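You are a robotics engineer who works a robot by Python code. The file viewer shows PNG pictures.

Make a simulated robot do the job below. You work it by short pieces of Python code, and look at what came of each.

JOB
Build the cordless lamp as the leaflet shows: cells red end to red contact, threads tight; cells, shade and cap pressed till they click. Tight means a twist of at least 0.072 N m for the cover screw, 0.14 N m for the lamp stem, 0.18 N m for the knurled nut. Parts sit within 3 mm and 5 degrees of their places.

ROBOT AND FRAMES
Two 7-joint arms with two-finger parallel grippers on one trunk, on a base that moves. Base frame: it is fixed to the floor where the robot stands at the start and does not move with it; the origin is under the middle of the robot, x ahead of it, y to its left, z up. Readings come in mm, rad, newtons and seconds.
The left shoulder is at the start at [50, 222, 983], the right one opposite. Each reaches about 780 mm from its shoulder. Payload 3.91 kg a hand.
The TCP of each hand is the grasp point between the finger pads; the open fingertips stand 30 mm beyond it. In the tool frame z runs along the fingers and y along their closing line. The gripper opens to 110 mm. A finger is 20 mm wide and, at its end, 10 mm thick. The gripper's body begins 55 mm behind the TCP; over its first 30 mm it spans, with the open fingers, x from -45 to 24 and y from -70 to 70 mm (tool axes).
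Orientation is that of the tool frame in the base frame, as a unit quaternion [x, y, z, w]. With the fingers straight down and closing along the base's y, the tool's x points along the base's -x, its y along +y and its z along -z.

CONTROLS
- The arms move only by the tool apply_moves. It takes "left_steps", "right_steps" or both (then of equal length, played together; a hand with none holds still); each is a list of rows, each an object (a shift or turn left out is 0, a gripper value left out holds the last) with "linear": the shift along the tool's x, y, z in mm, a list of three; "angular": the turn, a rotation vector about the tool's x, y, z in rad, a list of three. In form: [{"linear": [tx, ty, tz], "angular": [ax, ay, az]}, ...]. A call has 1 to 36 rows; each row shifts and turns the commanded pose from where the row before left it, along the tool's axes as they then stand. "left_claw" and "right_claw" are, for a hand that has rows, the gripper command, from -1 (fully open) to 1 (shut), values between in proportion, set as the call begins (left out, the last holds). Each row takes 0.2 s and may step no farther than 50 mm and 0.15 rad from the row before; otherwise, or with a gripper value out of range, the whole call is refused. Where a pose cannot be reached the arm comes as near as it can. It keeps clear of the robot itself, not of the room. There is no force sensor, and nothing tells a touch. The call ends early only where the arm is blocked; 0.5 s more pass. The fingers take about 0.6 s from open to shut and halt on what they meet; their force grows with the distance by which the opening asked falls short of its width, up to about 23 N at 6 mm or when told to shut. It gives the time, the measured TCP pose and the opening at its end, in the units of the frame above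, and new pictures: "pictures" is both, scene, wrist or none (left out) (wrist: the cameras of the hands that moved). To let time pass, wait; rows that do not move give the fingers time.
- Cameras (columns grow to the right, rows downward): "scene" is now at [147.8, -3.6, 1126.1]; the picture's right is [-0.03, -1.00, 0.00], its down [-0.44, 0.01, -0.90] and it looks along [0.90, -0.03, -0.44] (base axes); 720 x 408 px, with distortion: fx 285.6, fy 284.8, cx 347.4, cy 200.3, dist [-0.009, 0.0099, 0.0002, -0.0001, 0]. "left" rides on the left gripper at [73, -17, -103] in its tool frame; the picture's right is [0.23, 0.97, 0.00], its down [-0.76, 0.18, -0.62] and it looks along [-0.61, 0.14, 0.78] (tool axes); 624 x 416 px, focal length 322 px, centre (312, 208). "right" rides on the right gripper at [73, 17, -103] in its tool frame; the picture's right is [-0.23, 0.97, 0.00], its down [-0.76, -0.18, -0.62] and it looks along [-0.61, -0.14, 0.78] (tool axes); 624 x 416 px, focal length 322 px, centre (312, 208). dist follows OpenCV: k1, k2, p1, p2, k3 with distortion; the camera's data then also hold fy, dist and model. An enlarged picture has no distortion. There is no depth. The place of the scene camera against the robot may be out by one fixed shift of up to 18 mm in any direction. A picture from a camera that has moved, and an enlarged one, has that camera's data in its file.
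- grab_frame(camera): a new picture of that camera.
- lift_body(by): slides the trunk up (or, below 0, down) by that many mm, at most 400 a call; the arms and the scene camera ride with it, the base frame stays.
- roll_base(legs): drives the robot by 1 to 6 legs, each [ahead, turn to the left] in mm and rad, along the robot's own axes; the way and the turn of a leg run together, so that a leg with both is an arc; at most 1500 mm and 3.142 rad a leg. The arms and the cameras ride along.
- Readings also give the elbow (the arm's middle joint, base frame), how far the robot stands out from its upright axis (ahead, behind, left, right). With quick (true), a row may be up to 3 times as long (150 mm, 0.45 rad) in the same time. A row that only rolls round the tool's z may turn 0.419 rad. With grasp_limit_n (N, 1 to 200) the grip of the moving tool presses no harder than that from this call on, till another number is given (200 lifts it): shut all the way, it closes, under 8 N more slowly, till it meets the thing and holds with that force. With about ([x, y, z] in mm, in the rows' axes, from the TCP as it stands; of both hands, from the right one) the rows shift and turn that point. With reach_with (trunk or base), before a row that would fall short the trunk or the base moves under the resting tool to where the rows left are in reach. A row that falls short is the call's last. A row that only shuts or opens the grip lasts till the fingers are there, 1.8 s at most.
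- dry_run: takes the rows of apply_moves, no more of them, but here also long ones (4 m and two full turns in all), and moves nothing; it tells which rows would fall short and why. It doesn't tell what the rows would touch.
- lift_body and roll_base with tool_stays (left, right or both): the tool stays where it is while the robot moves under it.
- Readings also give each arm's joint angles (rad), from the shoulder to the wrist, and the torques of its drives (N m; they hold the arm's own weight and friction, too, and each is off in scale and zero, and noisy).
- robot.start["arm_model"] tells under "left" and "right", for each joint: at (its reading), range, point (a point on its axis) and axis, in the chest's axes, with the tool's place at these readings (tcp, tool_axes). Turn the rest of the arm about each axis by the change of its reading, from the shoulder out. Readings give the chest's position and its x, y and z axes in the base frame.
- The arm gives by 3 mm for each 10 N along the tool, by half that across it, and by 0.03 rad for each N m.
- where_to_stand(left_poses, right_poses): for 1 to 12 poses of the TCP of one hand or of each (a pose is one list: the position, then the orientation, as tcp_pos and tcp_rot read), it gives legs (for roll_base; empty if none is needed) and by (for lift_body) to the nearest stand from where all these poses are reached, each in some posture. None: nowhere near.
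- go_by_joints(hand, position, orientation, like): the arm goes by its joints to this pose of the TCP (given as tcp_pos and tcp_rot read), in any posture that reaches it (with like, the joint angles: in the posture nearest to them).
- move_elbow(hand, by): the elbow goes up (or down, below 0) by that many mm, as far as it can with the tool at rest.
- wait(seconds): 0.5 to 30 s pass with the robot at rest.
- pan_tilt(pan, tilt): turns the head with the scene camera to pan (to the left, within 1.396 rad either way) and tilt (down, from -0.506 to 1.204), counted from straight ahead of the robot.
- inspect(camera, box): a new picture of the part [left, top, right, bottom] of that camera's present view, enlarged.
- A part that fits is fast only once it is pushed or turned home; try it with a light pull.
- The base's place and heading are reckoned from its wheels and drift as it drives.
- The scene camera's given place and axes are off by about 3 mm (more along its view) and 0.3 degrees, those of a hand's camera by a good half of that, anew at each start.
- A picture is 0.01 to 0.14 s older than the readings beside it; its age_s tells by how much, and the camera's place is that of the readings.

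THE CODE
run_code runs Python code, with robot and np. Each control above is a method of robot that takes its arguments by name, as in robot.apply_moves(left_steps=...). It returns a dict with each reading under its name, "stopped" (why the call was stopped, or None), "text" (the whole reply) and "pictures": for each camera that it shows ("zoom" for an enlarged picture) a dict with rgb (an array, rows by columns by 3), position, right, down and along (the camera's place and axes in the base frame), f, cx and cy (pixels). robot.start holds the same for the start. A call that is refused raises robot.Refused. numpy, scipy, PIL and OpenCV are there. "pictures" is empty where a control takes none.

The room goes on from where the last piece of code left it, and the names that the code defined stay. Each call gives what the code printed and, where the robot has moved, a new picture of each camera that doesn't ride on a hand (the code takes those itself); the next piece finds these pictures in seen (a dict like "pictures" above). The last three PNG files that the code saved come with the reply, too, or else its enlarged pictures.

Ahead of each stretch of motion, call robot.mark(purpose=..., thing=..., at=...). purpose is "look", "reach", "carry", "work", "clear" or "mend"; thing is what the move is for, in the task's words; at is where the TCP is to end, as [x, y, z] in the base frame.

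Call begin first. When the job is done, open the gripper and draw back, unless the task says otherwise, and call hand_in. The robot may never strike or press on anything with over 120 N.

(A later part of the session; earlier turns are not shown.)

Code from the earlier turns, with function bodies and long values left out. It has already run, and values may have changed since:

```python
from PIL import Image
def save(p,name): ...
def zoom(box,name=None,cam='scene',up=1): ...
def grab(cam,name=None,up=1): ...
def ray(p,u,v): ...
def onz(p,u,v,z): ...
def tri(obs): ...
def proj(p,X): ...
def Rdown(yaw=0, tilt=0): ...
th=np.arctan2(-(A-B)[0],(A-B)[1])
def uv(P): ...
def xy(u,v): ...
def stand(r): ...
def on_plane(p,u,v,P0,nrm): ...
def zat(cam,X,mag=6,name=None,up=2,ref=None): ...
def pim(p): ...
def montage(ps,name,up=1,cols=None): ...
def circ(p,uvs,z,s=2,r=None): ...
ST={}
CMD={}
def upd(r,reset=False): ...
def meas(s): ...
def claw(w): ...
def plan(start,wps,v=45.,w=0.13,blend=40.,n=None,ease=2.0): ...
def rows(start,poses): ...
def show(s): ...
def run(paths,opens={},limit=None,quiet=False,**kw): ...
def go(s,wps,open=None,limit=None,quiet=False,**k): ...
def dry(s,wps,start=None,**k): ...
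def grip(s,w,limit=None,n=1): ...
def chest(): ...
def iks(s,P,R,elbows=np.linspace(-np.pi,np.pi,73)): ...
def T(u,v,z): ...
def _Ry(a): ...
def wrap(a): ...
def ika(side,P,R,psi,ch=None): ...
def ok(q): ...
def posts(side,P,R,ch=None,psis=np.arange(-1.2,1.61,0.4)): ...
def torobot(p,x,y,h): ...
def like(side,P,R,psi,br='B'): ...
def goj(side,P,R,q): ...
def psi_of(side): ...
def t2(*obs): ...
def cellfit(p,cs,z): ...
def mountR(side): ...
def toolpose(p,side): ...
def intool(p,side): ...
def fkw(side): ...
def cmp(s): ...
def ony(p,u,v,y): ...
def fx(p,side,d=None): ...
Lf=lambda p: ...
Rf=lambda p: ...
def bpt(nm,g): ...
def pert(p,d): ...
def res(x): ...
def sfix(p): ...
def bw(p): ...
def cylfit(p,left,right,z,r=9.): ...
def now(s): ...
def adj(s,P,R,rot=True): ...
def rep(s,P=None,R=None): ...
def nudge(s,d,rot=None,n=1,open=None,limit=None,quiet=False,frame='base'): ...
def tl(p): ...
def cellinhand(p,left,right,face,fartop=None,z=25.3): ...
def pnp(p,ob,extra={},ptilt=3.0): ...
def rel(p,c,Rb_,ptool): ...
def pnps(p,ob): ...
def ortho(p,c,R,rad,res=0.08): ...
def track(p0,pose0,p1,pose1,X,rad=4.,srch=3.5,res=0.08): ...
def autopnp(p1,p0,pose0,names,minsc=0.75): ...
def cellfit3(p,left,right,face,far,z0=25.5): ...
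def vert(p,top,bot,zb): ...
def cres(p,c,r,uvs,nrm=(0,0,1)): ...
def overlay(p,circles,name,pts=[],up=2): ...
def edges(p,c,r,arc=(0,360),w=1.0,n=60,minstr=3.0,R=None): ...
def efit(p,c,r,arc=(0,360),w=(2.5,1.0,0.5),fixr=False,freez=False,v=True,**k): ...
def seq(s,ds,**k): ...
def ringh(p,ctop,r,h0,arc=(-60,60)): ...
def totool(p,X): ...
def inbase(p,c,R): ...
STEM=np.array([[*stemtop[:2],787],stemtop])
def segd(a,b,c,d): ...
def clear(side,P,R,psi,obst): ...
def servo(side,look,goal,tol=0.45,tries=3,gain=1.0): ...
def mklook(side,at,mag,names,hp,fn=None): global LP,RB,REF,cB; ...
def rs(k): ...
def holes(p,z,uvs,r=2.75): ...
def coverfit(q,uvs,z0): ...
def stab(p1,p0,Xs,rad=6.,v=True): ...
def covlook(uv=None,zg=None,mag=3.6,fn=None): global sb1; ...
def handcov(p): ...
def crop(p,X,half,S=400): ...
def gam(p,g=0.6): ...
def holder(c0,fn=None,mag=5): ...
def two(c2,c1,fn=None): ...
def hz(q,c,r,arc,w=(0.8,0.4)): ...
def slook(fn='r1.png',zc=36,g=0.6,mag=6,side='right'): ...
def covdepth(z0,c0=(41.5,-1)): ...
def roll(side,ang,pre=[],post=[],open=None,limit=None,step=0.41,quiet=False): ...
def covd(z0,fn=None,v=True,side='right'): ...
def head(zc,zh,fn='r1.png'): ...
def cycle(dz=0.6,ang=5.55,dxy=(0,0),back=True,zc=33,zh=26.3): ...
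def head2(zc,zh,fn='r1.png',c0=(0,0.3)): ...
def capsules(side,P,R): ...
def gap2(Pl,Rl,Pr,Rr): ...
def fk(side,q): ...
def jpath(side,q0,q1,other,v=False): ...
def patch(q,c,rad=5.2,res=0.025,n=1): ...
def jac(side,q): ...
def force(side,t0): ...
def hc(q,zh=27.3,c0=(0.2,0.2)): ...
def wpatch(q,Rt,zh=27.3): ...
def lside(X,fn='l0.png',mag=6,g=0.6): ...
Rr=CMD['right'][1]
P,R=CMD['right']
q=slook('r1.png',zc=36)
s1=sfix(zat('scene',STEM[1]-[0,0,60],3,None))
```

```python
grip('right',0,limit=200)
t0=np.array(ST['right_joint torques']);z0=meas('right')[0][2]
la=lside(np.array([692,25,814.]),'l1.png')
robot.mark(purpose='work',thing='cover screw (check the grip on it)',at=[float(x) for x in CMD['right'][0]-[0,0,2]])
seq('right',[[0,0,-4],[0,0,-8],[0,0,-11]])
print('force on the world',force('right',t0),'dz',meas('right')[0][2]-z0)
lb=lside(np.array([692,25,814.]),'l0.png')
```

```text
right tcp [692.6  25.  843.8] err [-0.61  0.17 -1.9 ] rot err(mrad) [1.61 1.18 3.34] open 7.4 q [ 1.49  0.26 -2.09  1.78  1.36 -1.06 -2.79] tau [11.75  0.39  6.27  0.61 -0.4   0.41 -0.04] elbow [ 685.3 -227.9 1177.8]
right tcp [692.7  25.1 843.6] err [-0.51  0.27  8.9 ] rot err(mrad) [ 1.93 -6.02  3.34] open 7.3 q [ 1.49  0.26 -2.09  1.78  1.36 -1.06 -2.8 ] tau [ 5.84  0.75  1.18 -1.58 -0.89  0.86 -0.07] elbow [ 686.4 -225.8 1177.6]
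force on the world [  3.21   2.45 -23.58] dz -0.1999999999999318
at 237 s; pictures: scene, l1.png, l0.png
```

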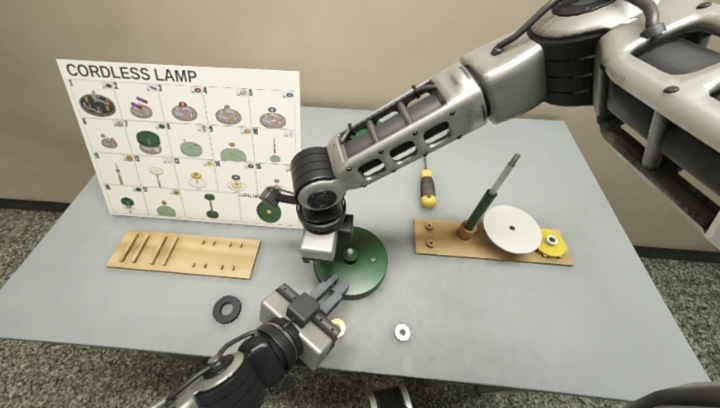

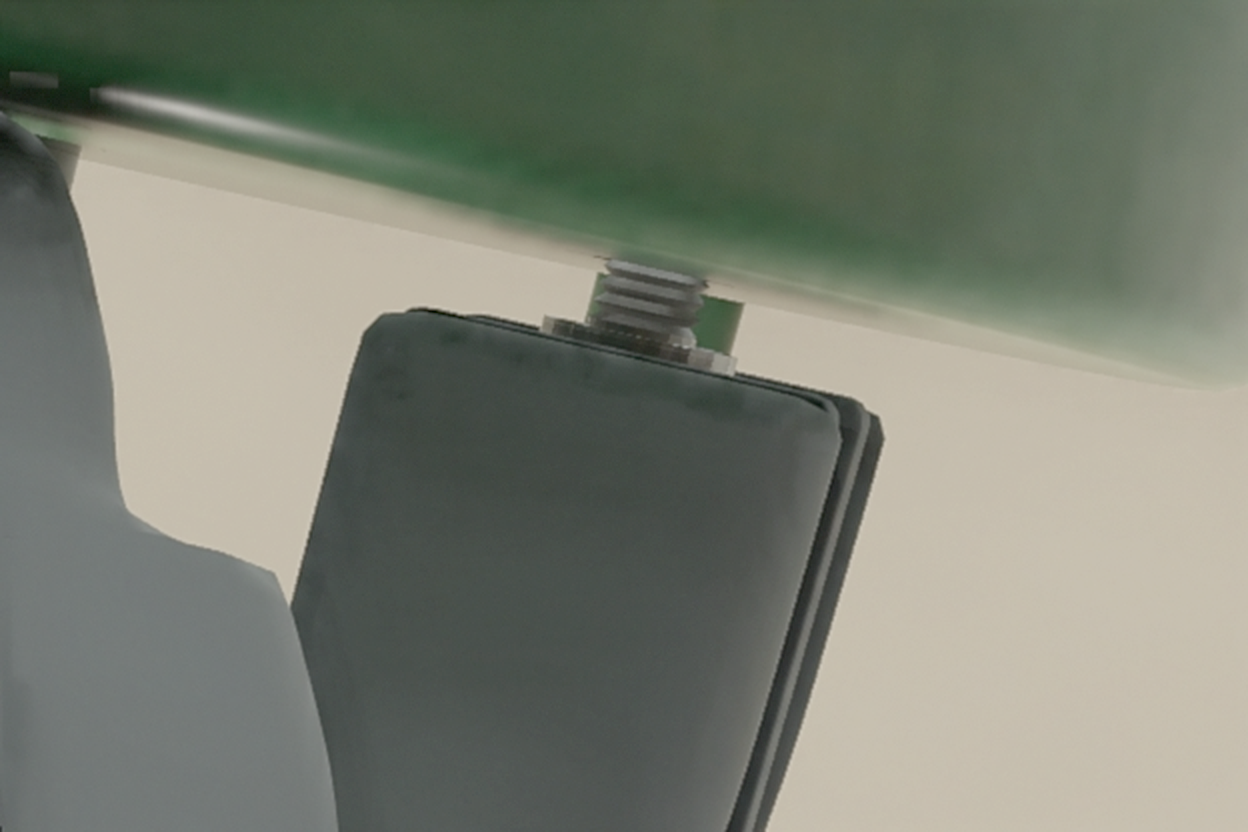

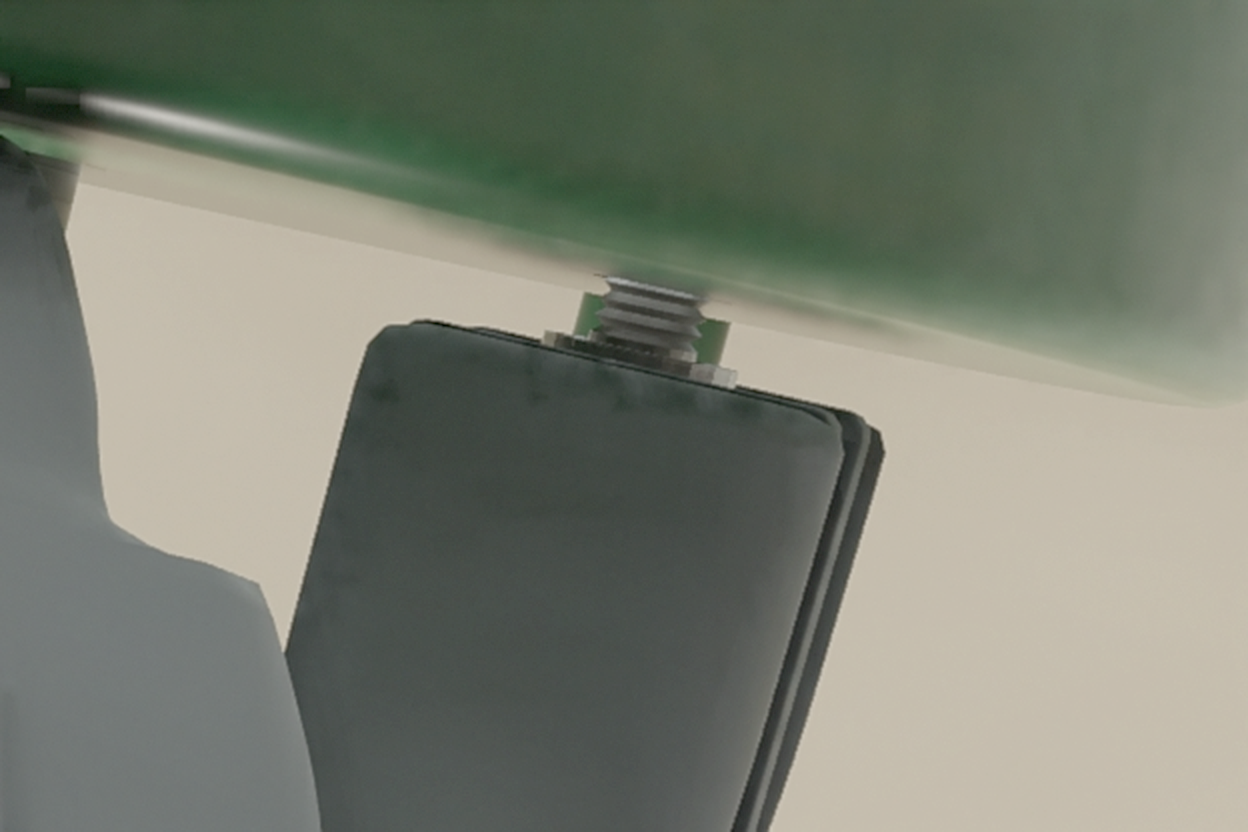

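```python
robot.mark(purpose='work',thing='cover screw',at=[float(x) for x in CMD['right'][0]+[0,0,8]])
roll('right',5.55,pre=[[0,0,-5],[0,0,-5.3]])
ims=[]
def side_im(X=np.array([692,25,814.])):
    l=Lf(zat('left',X,6,None));return Image.fromarray((255*(np.asarray(l['rgb'])[80:290,150:470]/255.)**0.6).astype(np.uint8))
ims.append(side_im())
for k in range(2):
    roll('right',-5.55,pre=[[0,0,0]],open=16,quiet=True);ims.append(side_im())
    q=slook(None);c=hc(q,26.8);print('head',c)
    roll('right',5.55,pre=[[0,0,0],[0,0,0.7]],open=0);ims.append(side_im())
roll('right',-5.55,pre=[[0,0,0]],open=16);ims.append(side_im())
montage(ims,'l0.png',1.5,3)
q=slook('r1.png')
```

```text
right tcp [692.9  25.  843.3] err [-0.31  0.17 -1.7 ] rot err(mrad) [-1.08 -1.68  1.47] open 7.3 q [ 0.95  0.37 -1.46  1.77  0.98 -1.56  2.54] tau [11.75  0.45  7.12  2.4  -0.86 -0.2  -0.03] elbow [ 627.9 -257.8 1048.6]
head [ 0.05  0.59 26.8 ]
right tcp [692.6  25.1 843.6] err [-0.61  0.27 -0.7 ] rot err(mrad) [ 1.08  1.68 -1.29] open 7.7 q [ 0.95  0.37 -1.47  1.77  0.99 -1.55  2.54] tau [11.1   0.1   6.74  2.24 -0.68 -0.14 -0.04] elbow [ 629.6 -259.7 1049.9]
head [ 0.17  0.74 26.8 ]
right tcp [692.1  24.4 843.7] err [-1.11 -0.43  0.1 ] rot err(mrad) [-2.17 -3.36  5.92] open 7.5 q [ 0.95  0.37 -1.48  1.77  0.98 -1.55  2.55] tau [10.4  -0.66  5.74  3.46  0.05 -0.08 -0.09] elbow [ 628.1 -258.8 1049.3]
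right tcp [693.5  23.5 843. ] err [ 0.29 -1.33 -0.6 ] rot err(mrad) [-0.87 -5.59  0.55] open 15.7 q [ 1.48  0.25 -2.11  1.77  1.35 -1.04 -2.79] tau [11.26  0.26  6.01  1.25 -0.11 -0.01  0.04] elbow [ 683.2 -220.4 1181.1]
at 261 s; pictures: scene, l0.png, r1.png
```

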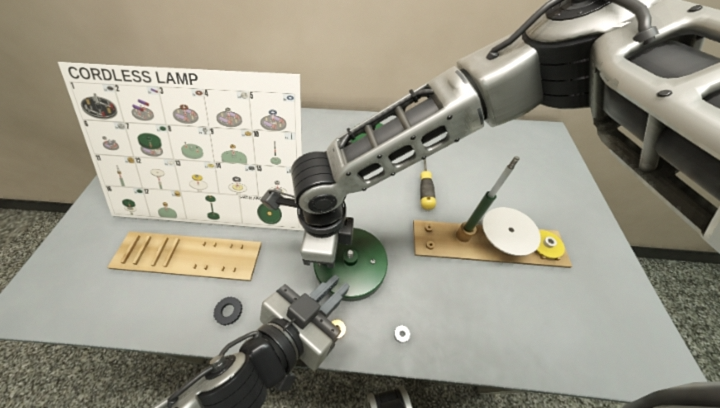

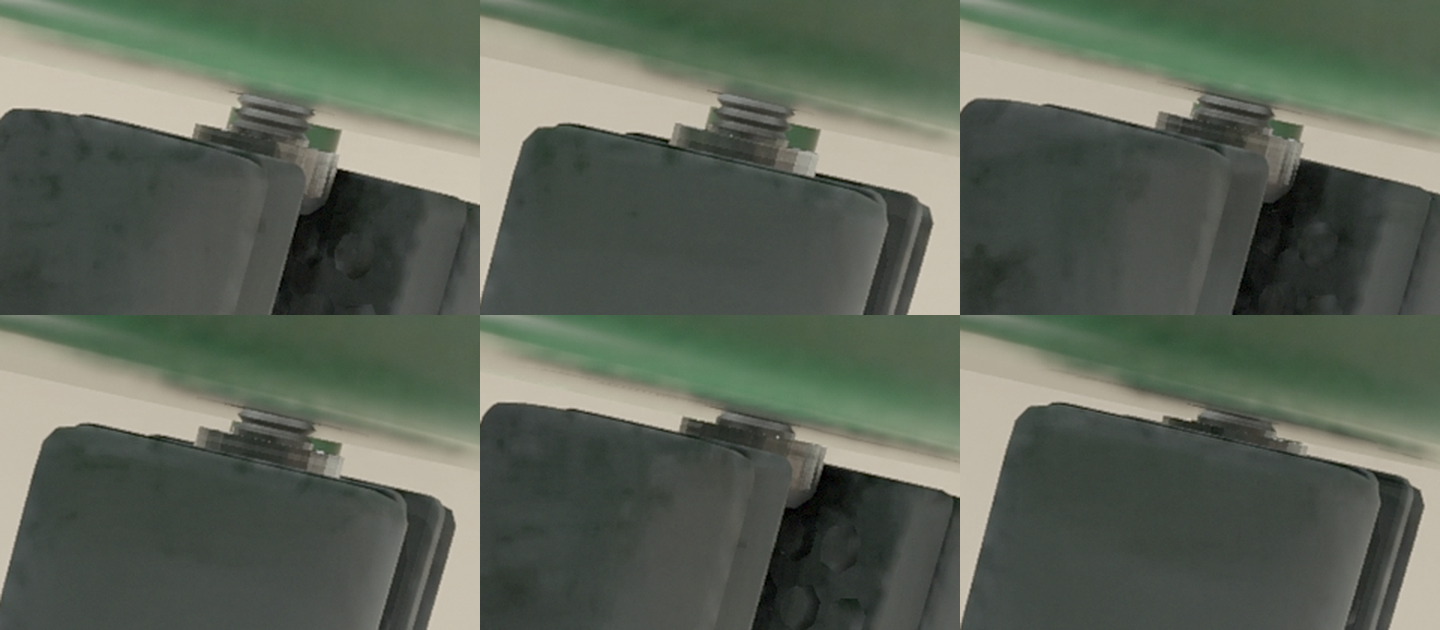

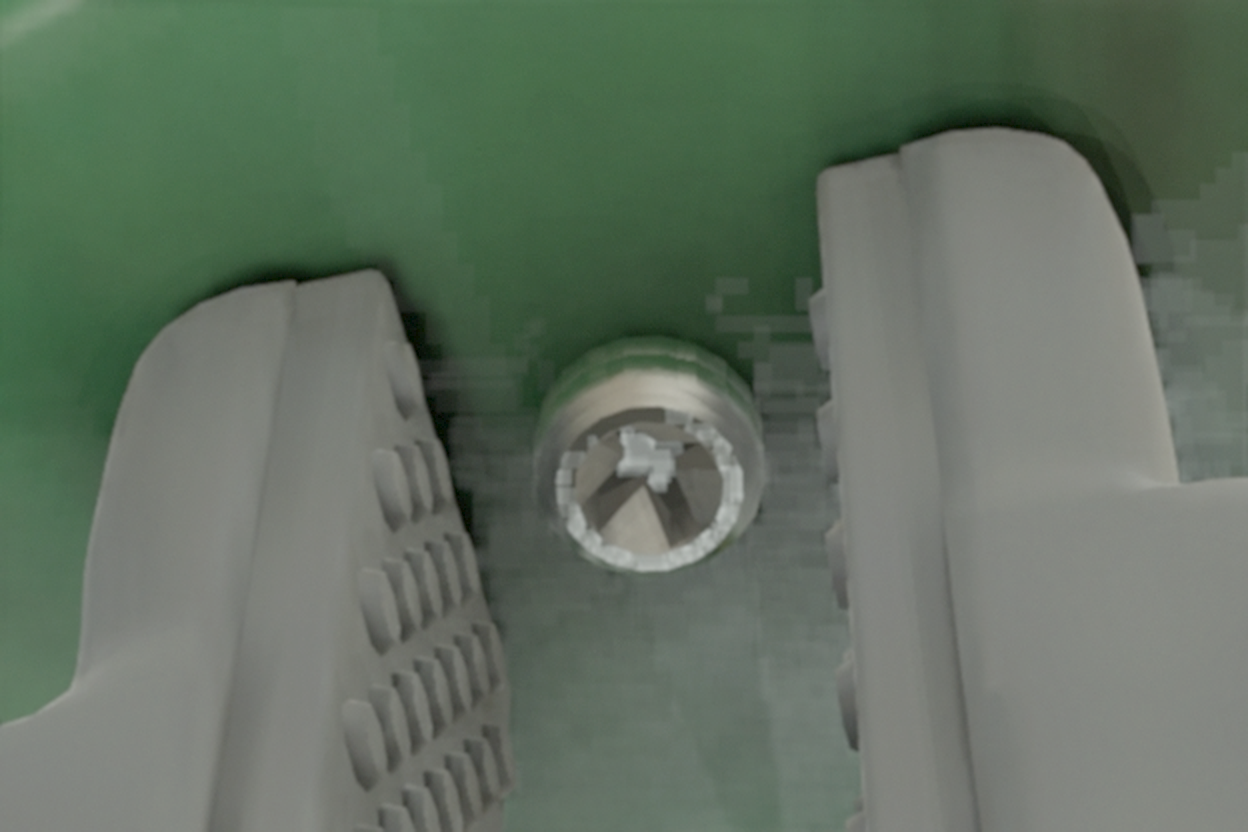

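```python
ims=[];qs_=[(q,CMD['right'][1])]
roll('right',5.55,pre=[[0,0,0],[0,0.2,0.6]],open=0);ims.append(side_im());qs_.append((slook(None),CMD['right'][1]))
roll('right',-5.55,pre=[[0,0,0]],open=16,quiet=True);ims.append(side_im());qs_.append((slook(None),CMD['right'][1]))
roll('right',5.55,pre=[[0,0,0],[0,0,0.5]],open=0);ims.append(side_im());qs_.append((slook(None),CMD['right'][1]))
montage(ims,'l0.png',1.5,3)
montage([wpatch(*a) for a in qs_],'r0.png',1.2,2)
```

```text
right tcp [693.1  23.3 842.9] err [-0.3  -1.47 -0.1 ] rot err(mrad) [ 1.68 -1.08 -5.74] open 7.5 q [ 0.96  0.37 -1.48  1.77  0.98 -1.54  2.55] tau [11.66  0.74  6.89  2.33 -0.5  -0.03 -0.09] elbow [ 629.6 -256.7 1054. ]
right tcp [693.8  23.9 841.4] err [ 0.4  -0.87 -1.1 ] rot err(mrad) [-4.93 -3.96  3.15] open 7.6 q [ 0.96  0.37 -1.49  1.77  0.98 -1.54  2.55] tau [9.35 0.15 5.54 2.74 0.11 0.16 0.01] elbow [ 629.3 -260.5 1050.2]
head [-0.58 -0.28 27.3 ]
head [-0.07  0.17 27.3 ]
head [ 0.56  0.5  27.3 ]
head [-0.01  0.2  27.3 ]
at 273 s; pictures: scene, l0.png, r0.png
```

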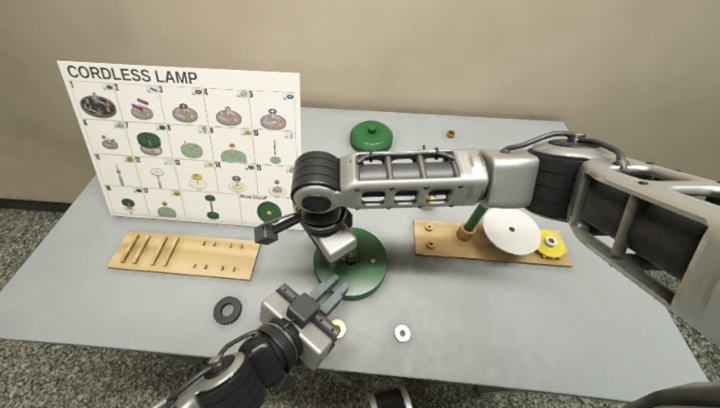

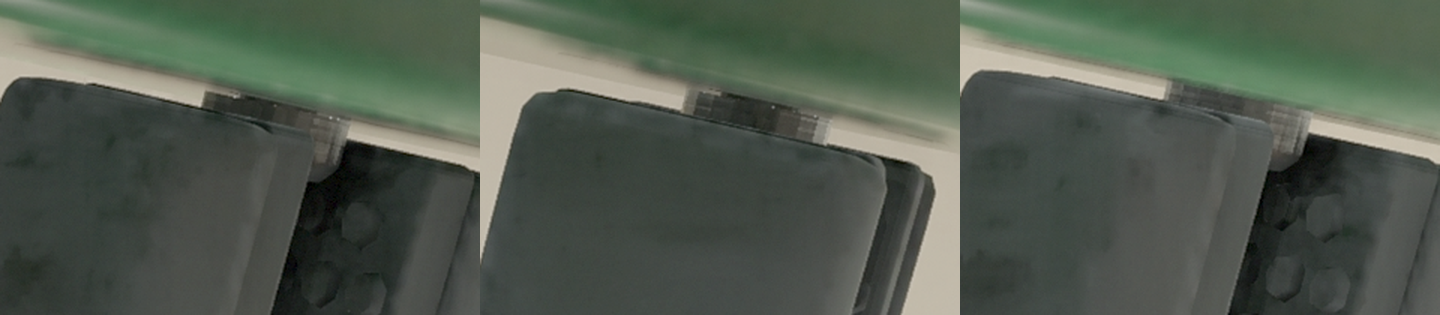

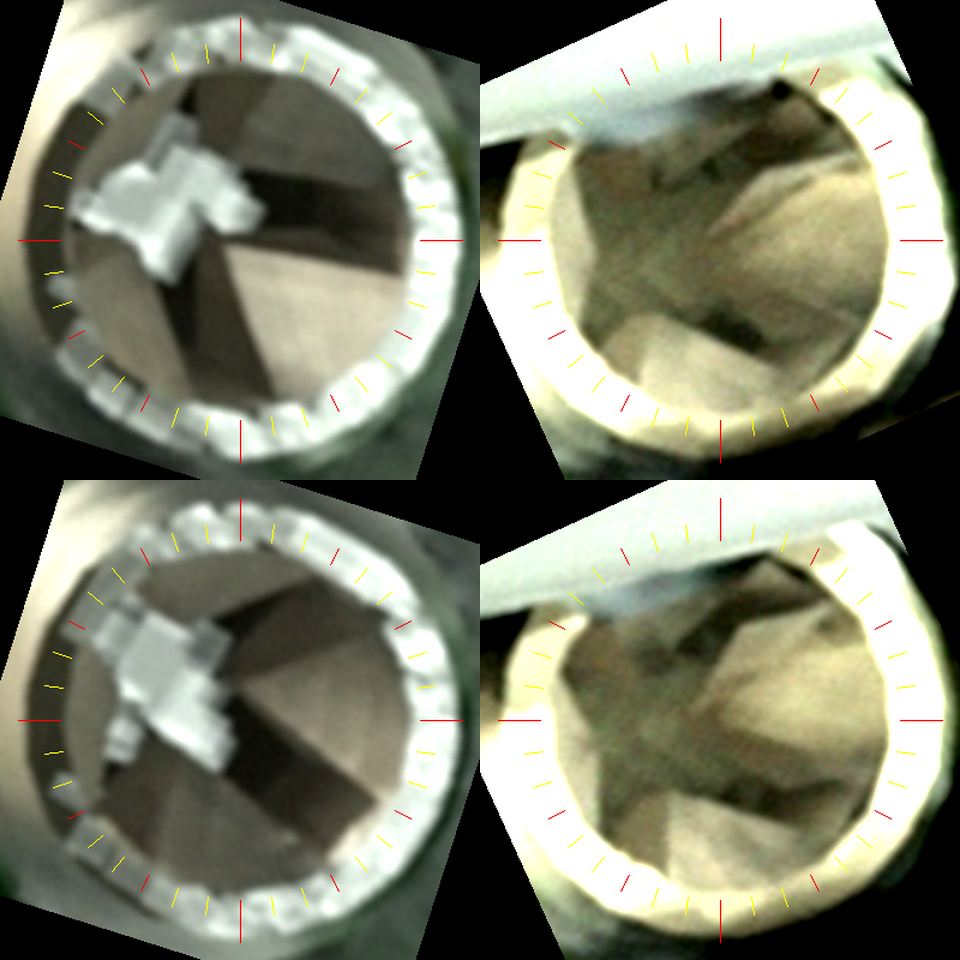

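```python
roll('right',-5.3,pre=[[0,0,0]],open=16,quiet=True);qs_=[(slook(None),CMD['right'][1])];ims=[side_im()]
roll('right',2.7,pre=[[0,0,0],[0,0.1,0.5]],open=0,step=0.33);qs_.append((slook(None),CMD['right'][1]));ims.append(side_im())
roll('right',1.3,step=0.3);qs_.append((slook(None),CMD['right'][1]));ims.append(side_im())
montage(ims,'l0.png',1.5,3)
montage([wpatch(*a) for a in qs_],'r0.png',1.1,3)
```

```text
right tcp [694.   23.4 841.2] err [ 0.52 -1.31 -0.8 ] rot err(mrad) [-0.16 -2.82  2.35] open 7.4 q [ 1.26  0.35 -1.84  1.77  1.19 -1.28  0.09] tau [10.74  0.37  6.7   1.8   0.12 -0.19  0.  ] elbow [ 666.7 -252.1 1121.5]
right tcp [693.9  23.6 841.2] err [ 0.42 -1.11 -0.8 ] rot err(mrad) [ 0.31 -3.99  0.9 ] open 7.4 q [ 1.12  0.37 -1.67  1.77  1.1  -1.41  1.33] tau [10.72  0.12  6.77  2.61 -0.12 -0.04  0.03] elbow [ 652.  -255.3 1088.5]
head [-0.13  0.62 27.3 ]
head [-0.19  0.23 27.3 ]
head [-0.01  0.08 27.3 ]
at 281 s; pictures: scene, l0.png, r0.png
```

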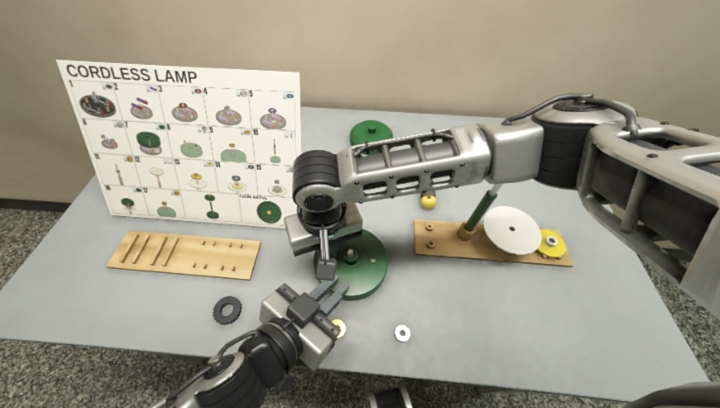

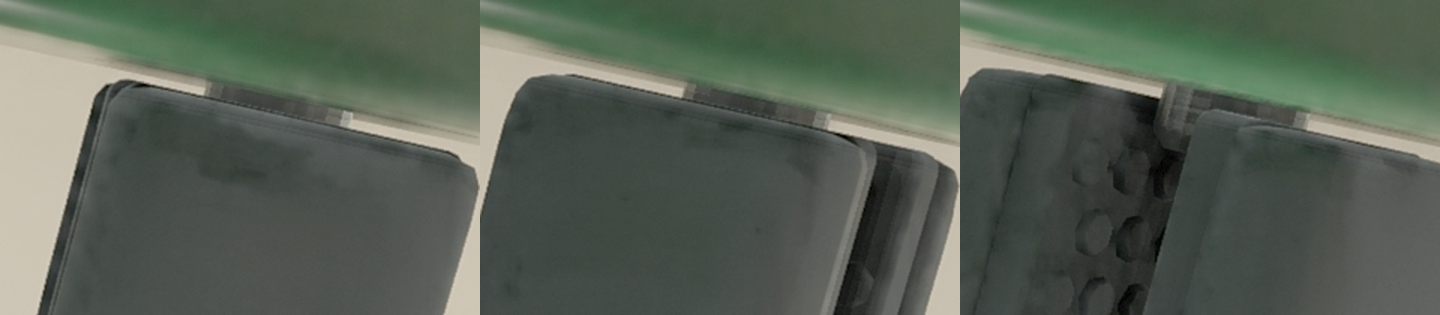

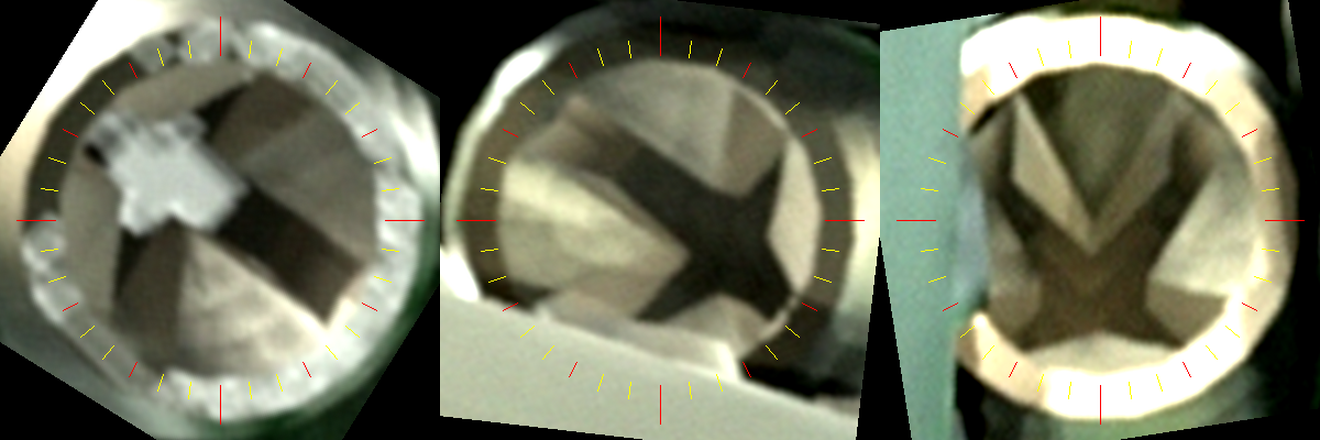

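```python
def yaw_of(R): x=-R.apply([1,0,0]);return np.degrees(np.arctan2(x[1],x[0])-th)
P,R=CMD['right'];print(yaw_of(R))
WASH=bw([-10.7,-116.1,6.8]);print(WASH,uv(WASH))
Pst=np.r_[STEM[1][:2],1060.];Rst=Rdown(th+np.radians(178))
prr=[(P,R),(P+[0,0,12],R)]
prr+=plan(prr[-1],[(P+[0,-15,110],Rdown(th+np.radians(62))),(Pst+[0,70,25],Rdown(th+np.radians(150))),(Pst,Rst)],w=0.145,ease=1.5)
Pl,Rl=CMD['left'];Rw=Rdown(th+np.radians(-32));Pw=np.r_[WASH[:2],833.]
pll=[(Pl,Rl)]*4+[(Pl+[0,0,6],Rl)]
pll+=plan(pll[-1],[(Pl+[-8,4,40],Rdown(th+np.radians(-32),np.radians(56))),(Pw+[0,4,40],Rdown(th+np.radians(-32),np.radians(8))),(Pw,Rw)],w=0.11,v=30,blend=25)
print(len(prr),len(pll))
for i in range(max(len(prr),len(pll))):
    a=pll[min(i,len(pll)-1)];b=prr[min(i,len(prr)-1)];c=clear('right',*b,0.0,STEM)
    t=a[0]+a[1].apply([0,0,30])
    print(i,gap2(*a,*b),np.round(b[0]),min(c.items(),key=lambda k:k[1]),'left tip',np.round(uv(t)),round(t[2]))
print(robot.dry_run(left_steps=rows(CMD['left'],pll+[pll[-1]]*(max(0,len(prr)-len(pll)))),right_steps=rows(CMD['right'],prr+[prr[-1]]*(max(0,len(pll)-len(prr)))))['text'])
posts('left',Pw,Rw,psis=[-0.4,0,0.4]);posts('right',Pst,Rst,psis=[-0.4,0,0.4])
```

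```text
24.49293706940016
[571.18  27.02 785.8 ] [ 57.2 179.6]
22 18
0 (27, 'fing', 'fing') [693.  25. 842.] ('elbow', 38) left tip [125. 180.] 812
1 (30, 'fing', 'fing') [693.  25. 854.] ('elbow', 44) left tip [125. 180.] 812
2 (32, 'fing', 'fing') [693.  24. 861.] ('elbow', 47) left tip [125. 180.] 812
3 (42, 'fing', 'fing') [693.  20. 883.] ('elbow', 57) left tip [125. 180.] 812
4 (52, 'fing', 'fing') [693.  17. 904.] ('elbow', 68) left tip [125. 180.] 818
5 (64, 'fing', 'fing') [693.  14. 926.] ('elbow', 79) left tip [123. 180.] 824
6 (71, 'fing', 'fing') [694.   9. 946.] ('elbow', 90) left tip [118. 182.] 840
7 (81, 'box', 'body') [694.  -5. 962.] ('elbow', 101) left tip [111. 182.] 848
8 (91, 'box', 'body') [695. -23. 974.] ('elbow', 113) left tip [105. 182.] 846
9 (103, 'box', 'body') [696. -41. 986.] ('elbow', 127) left tip [ 98. 182.] 845
10 (116, 'box', 'body') [696. -60. 999.] ('cam', 129) left tip [ 92. 181.] 844
11 (129, 'box', 'fing') [ 697.  -78. 1011.] ('cam', 119) left tip [ 85. 181.] 843
12 (141, 'box', 'fing') [ 698.  -96. 1024.] ('cam', 115) left tip [ 78. 181.] 843
13 (153, 'box', 'fing') [ 699. -115. 1036.] ('fing', 106) left tip [ 71. 181.] 843
14 (157, 'wrist', 'box') [ 700. -133. 1049.] ('fing', 88) left tip [ 64. 181.] 843
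15 (160, 'wrist', 'box') [ 700. -151. 1061.] ('fing', 72) left tip [ 59. 181.] 830
16 (174, 'wrist', 'box') [ 701. -170. 1073.] ('fing', 59) left tip [ 58. 180.] 810
17 (191, 'wrist', 'box') [ 702. -189. 1081.] ('fing', 46) left tip [ 57. 180.] 803
18 (207, 'wrist', 'box') [ 702. -209. 1077.] ('fing', 27) left tip [ 57. 180.] 803
19 (214, 'wrist', 'body') [ 702. -229. 1070.] ('fing', 8) left tip [ 57. 180.] 803
20 (222, 'wrist', 'body') [ 702. -250. 1062.] ('fing', -9) left tip [ 57. 180.] 803
21 (225, 'wrist', 'body') [ 702. -257. 1060.] ('fing', -12) left tip [ 57. 180.] 803
every row is in reach
-0.4 elb [  29.  467. 1037.] [ 0.95  0.18 -1.73  1.95  0.9  -1.57  0.97] | [ 0.95  0.18 -1.73  1.95 -2.24  1.57 -2.17]
0 elb [  78.  453. 1114.] [ 1.26  0.08 -2.01  1.95  1.1  -1.28  1.15] | [ 1.26  0.08 -2.01  1.95 -2.05  1.28 -1.99]
0.4 elb [ 105.  410. 1190.] [ 1.54 -0.09 -2.24  1.95  1.25 -0.97  1.3 ] | [ 1.54 -0.09 -2.24  1.95 -1.89  0.97 -1.85]
-0.4 elb [ 121. -285. 1137.] [ 0.84  1.15 -0.56  2.12  1.49 -1.98 -2.01] | [ 0.84  1.15 -0.56  2.12 -1.65  1.98  1.13]
0 elb [ 110. -305. 1232.] [ 1.81  1.32 -1.7   2.12  1.68 -1.63 -2.01] | [ 1.81  1.32 -1.7   2.12 -1.47  1.63  1.13]
0.4 elb [  98. -286. 1327.] [-0.52  2.04  0.47  2.12  1.87 -1.28 -2.08] | [-0.52  2.04  0.47  2.12 -1.27  1.28  1.06]
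at 281 s; pictures: scene
```

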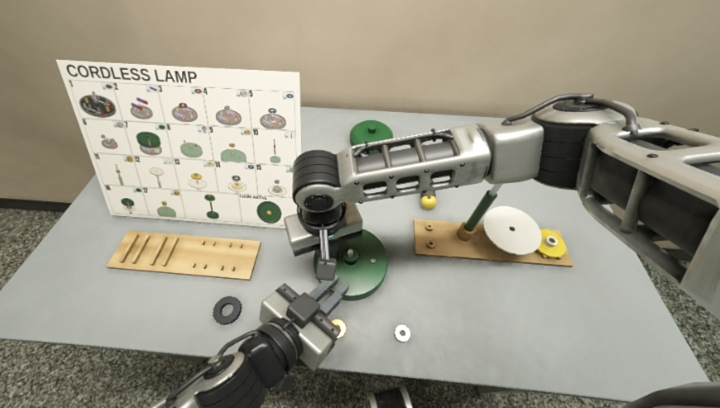

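```python
robot.mark(purpose='clear',thing='cover screw and lamp base',at=[float(x) for x in prr[1][0]])
run({'right':prr[:2],'left':[(Pl,Rl),(Pl+[0,0,8],Rl)]},{'right':24},quiet=True)
robot.mark(purpose='reach',thing='brass washer (left hand) and lamp stem (right hand)',at=[float(WASH[0]),float(WASH[1]),811.])
pll2=[(Pl+[0,0,9],Rl)]*2+pll[5:]
run({'right':prr[2:],'left':pll2},{'left':46})
pl_=Lf(grab('left','l0.png',2));pr=Rf(grab('right','r0.png',2))
s1=sfix(zat('scene',bw([0,0,30]),5,'s1.png'))
```

```text
right tcp [ 702.3 -258.6 1060.5] err [ 0.38 -1.9   0.5 ] rot err(mrad) [-3.65  2.59  6.09] open 24.5 q [ 1.56  1.32 -1.41  2.11  1.64 -1.7  -2.02] tau [ 7.65  0.14  6.59  0.35 -0.15 -0.07  0.  ] elbow [ 492.5 -454.2 1215.2]
left tcp [570.8  29.  832.7] err [-0.38  1.98 -0.3 ] rot err(mrad) [-0.   -0.   -0.84] open 45.7 q [ 0.38  0.13 -1.22  1.96  0.43 -1.94  0.5 ] tau [ 4.88 -2.84  1.    4.31 -0.06 -0.12  0.06] elbow [498.1 292.8 937. ]
at 287 s; pictures: scene, l0.png, r0.png, s1.png
```

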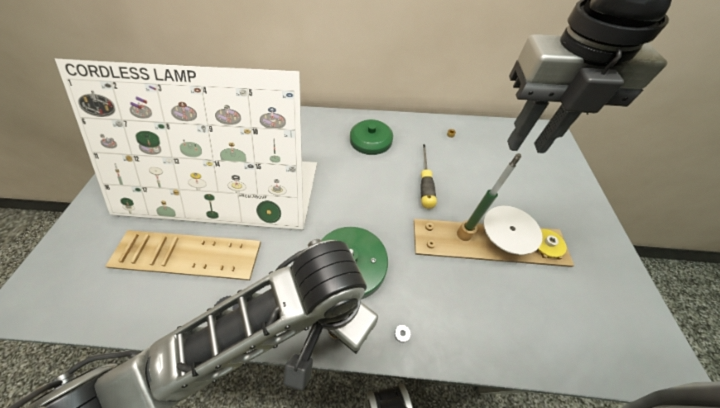

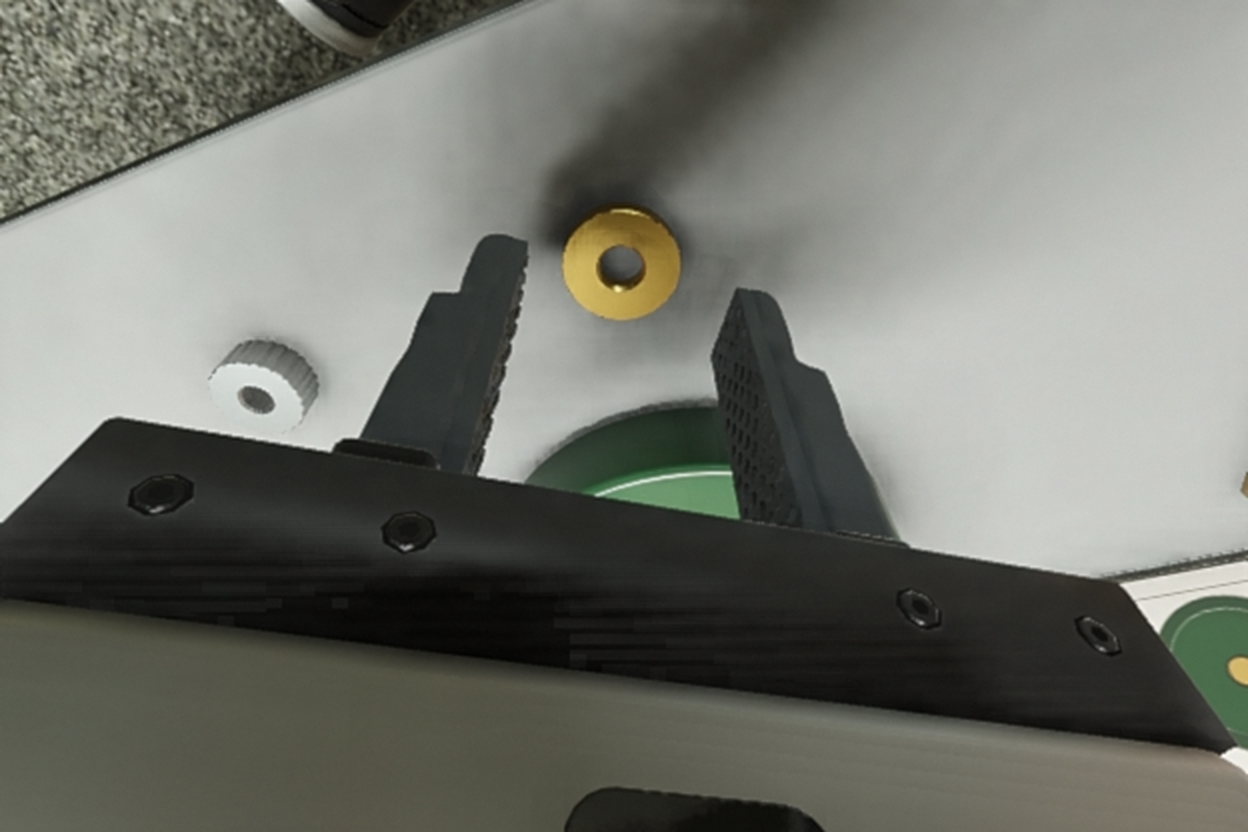

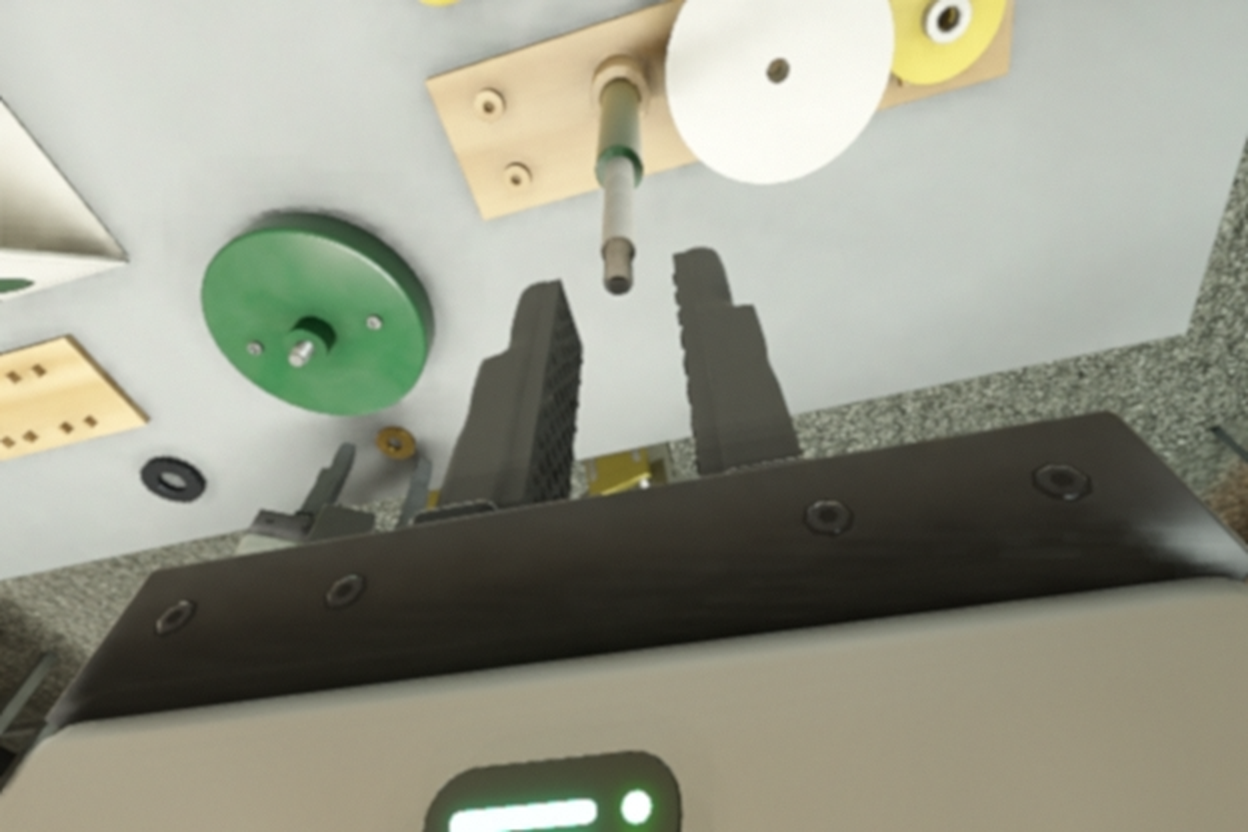

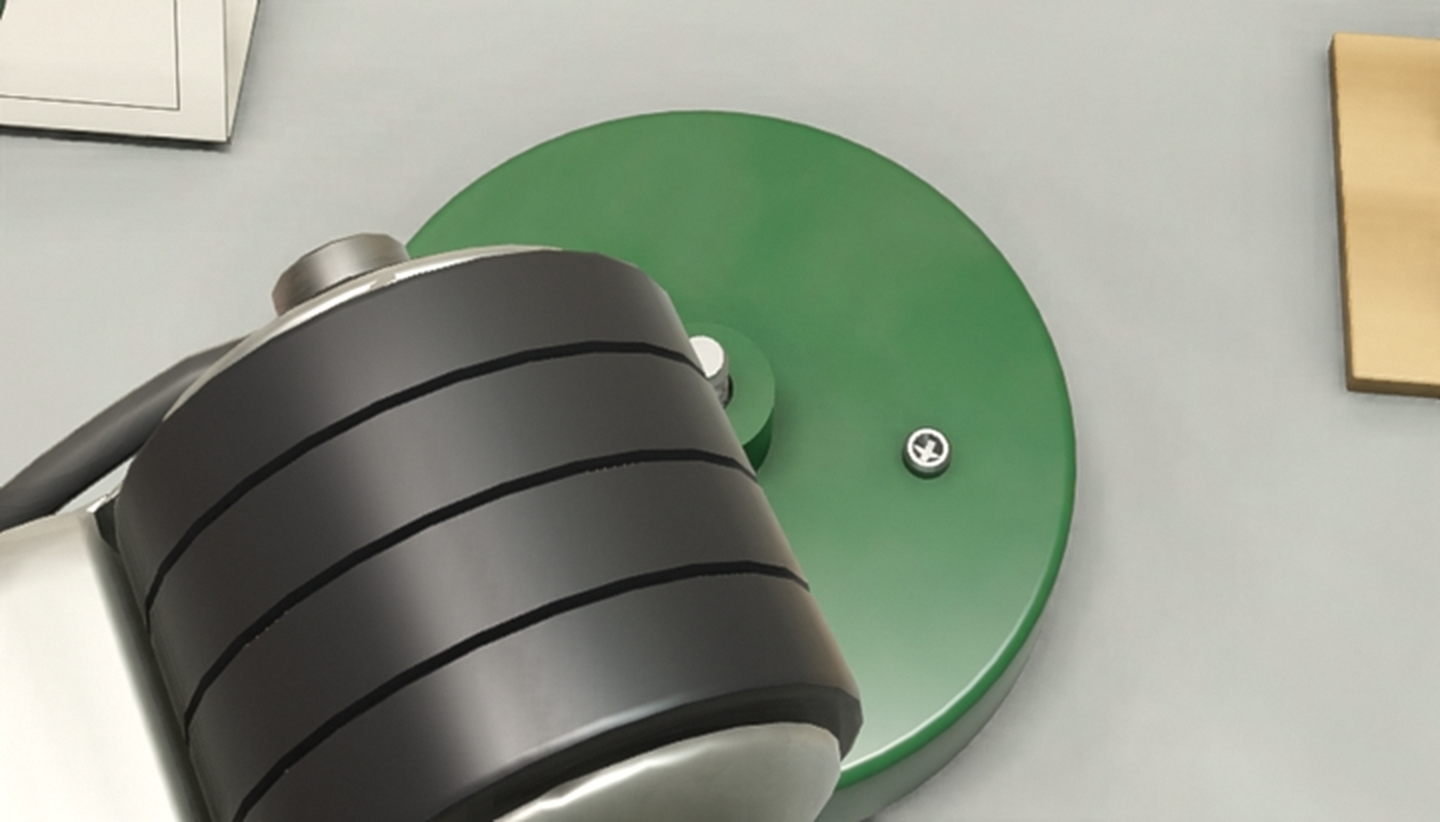

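```python
hl=Lf(zat('left',WASH,4.5,None));ql=tl(hl)
c0=totool(hl,WASH);print(c0)
c0=onz(tl(pl_),622/2,264/2,c0[2])
w=efit(ql,c0,14.75,arc=(70,290),w=(1.5,0.8,0.4));wi=efit(ql,w[0],5.4,arc=(-80,80),w=(1,0.4))
print('h',hz(ql,w[0]+[0,0,5],w[1],(-50,50),(2,1,0.5))-w[0][2])
overlay(ql,[w,wi],'l0.png')
hr=Rf(zat('right',STEM[1]-[0,0,40],4,None));qr=tl(hr);print(totool(hr,STEM[1]))
montage([qr],'r0.png',2)
s1=sfix(zat('scene',STEM[1]+[0,0,5],6,'s1.png'))
```

```text
[ 0.18  0.03 47.06]
efit [ 0.2  -1.05 47.06] r 14.788 n 36 inl 33 med 0.34
efit [-0.01 -1.15 47.06] r 6.353 n 26 inl 26 med 0.18
h 0.0506177696933392
[-0.79 -2.71 43.5 ]
at 287 s; pictures: l0.png, r0.png, s1.png
```

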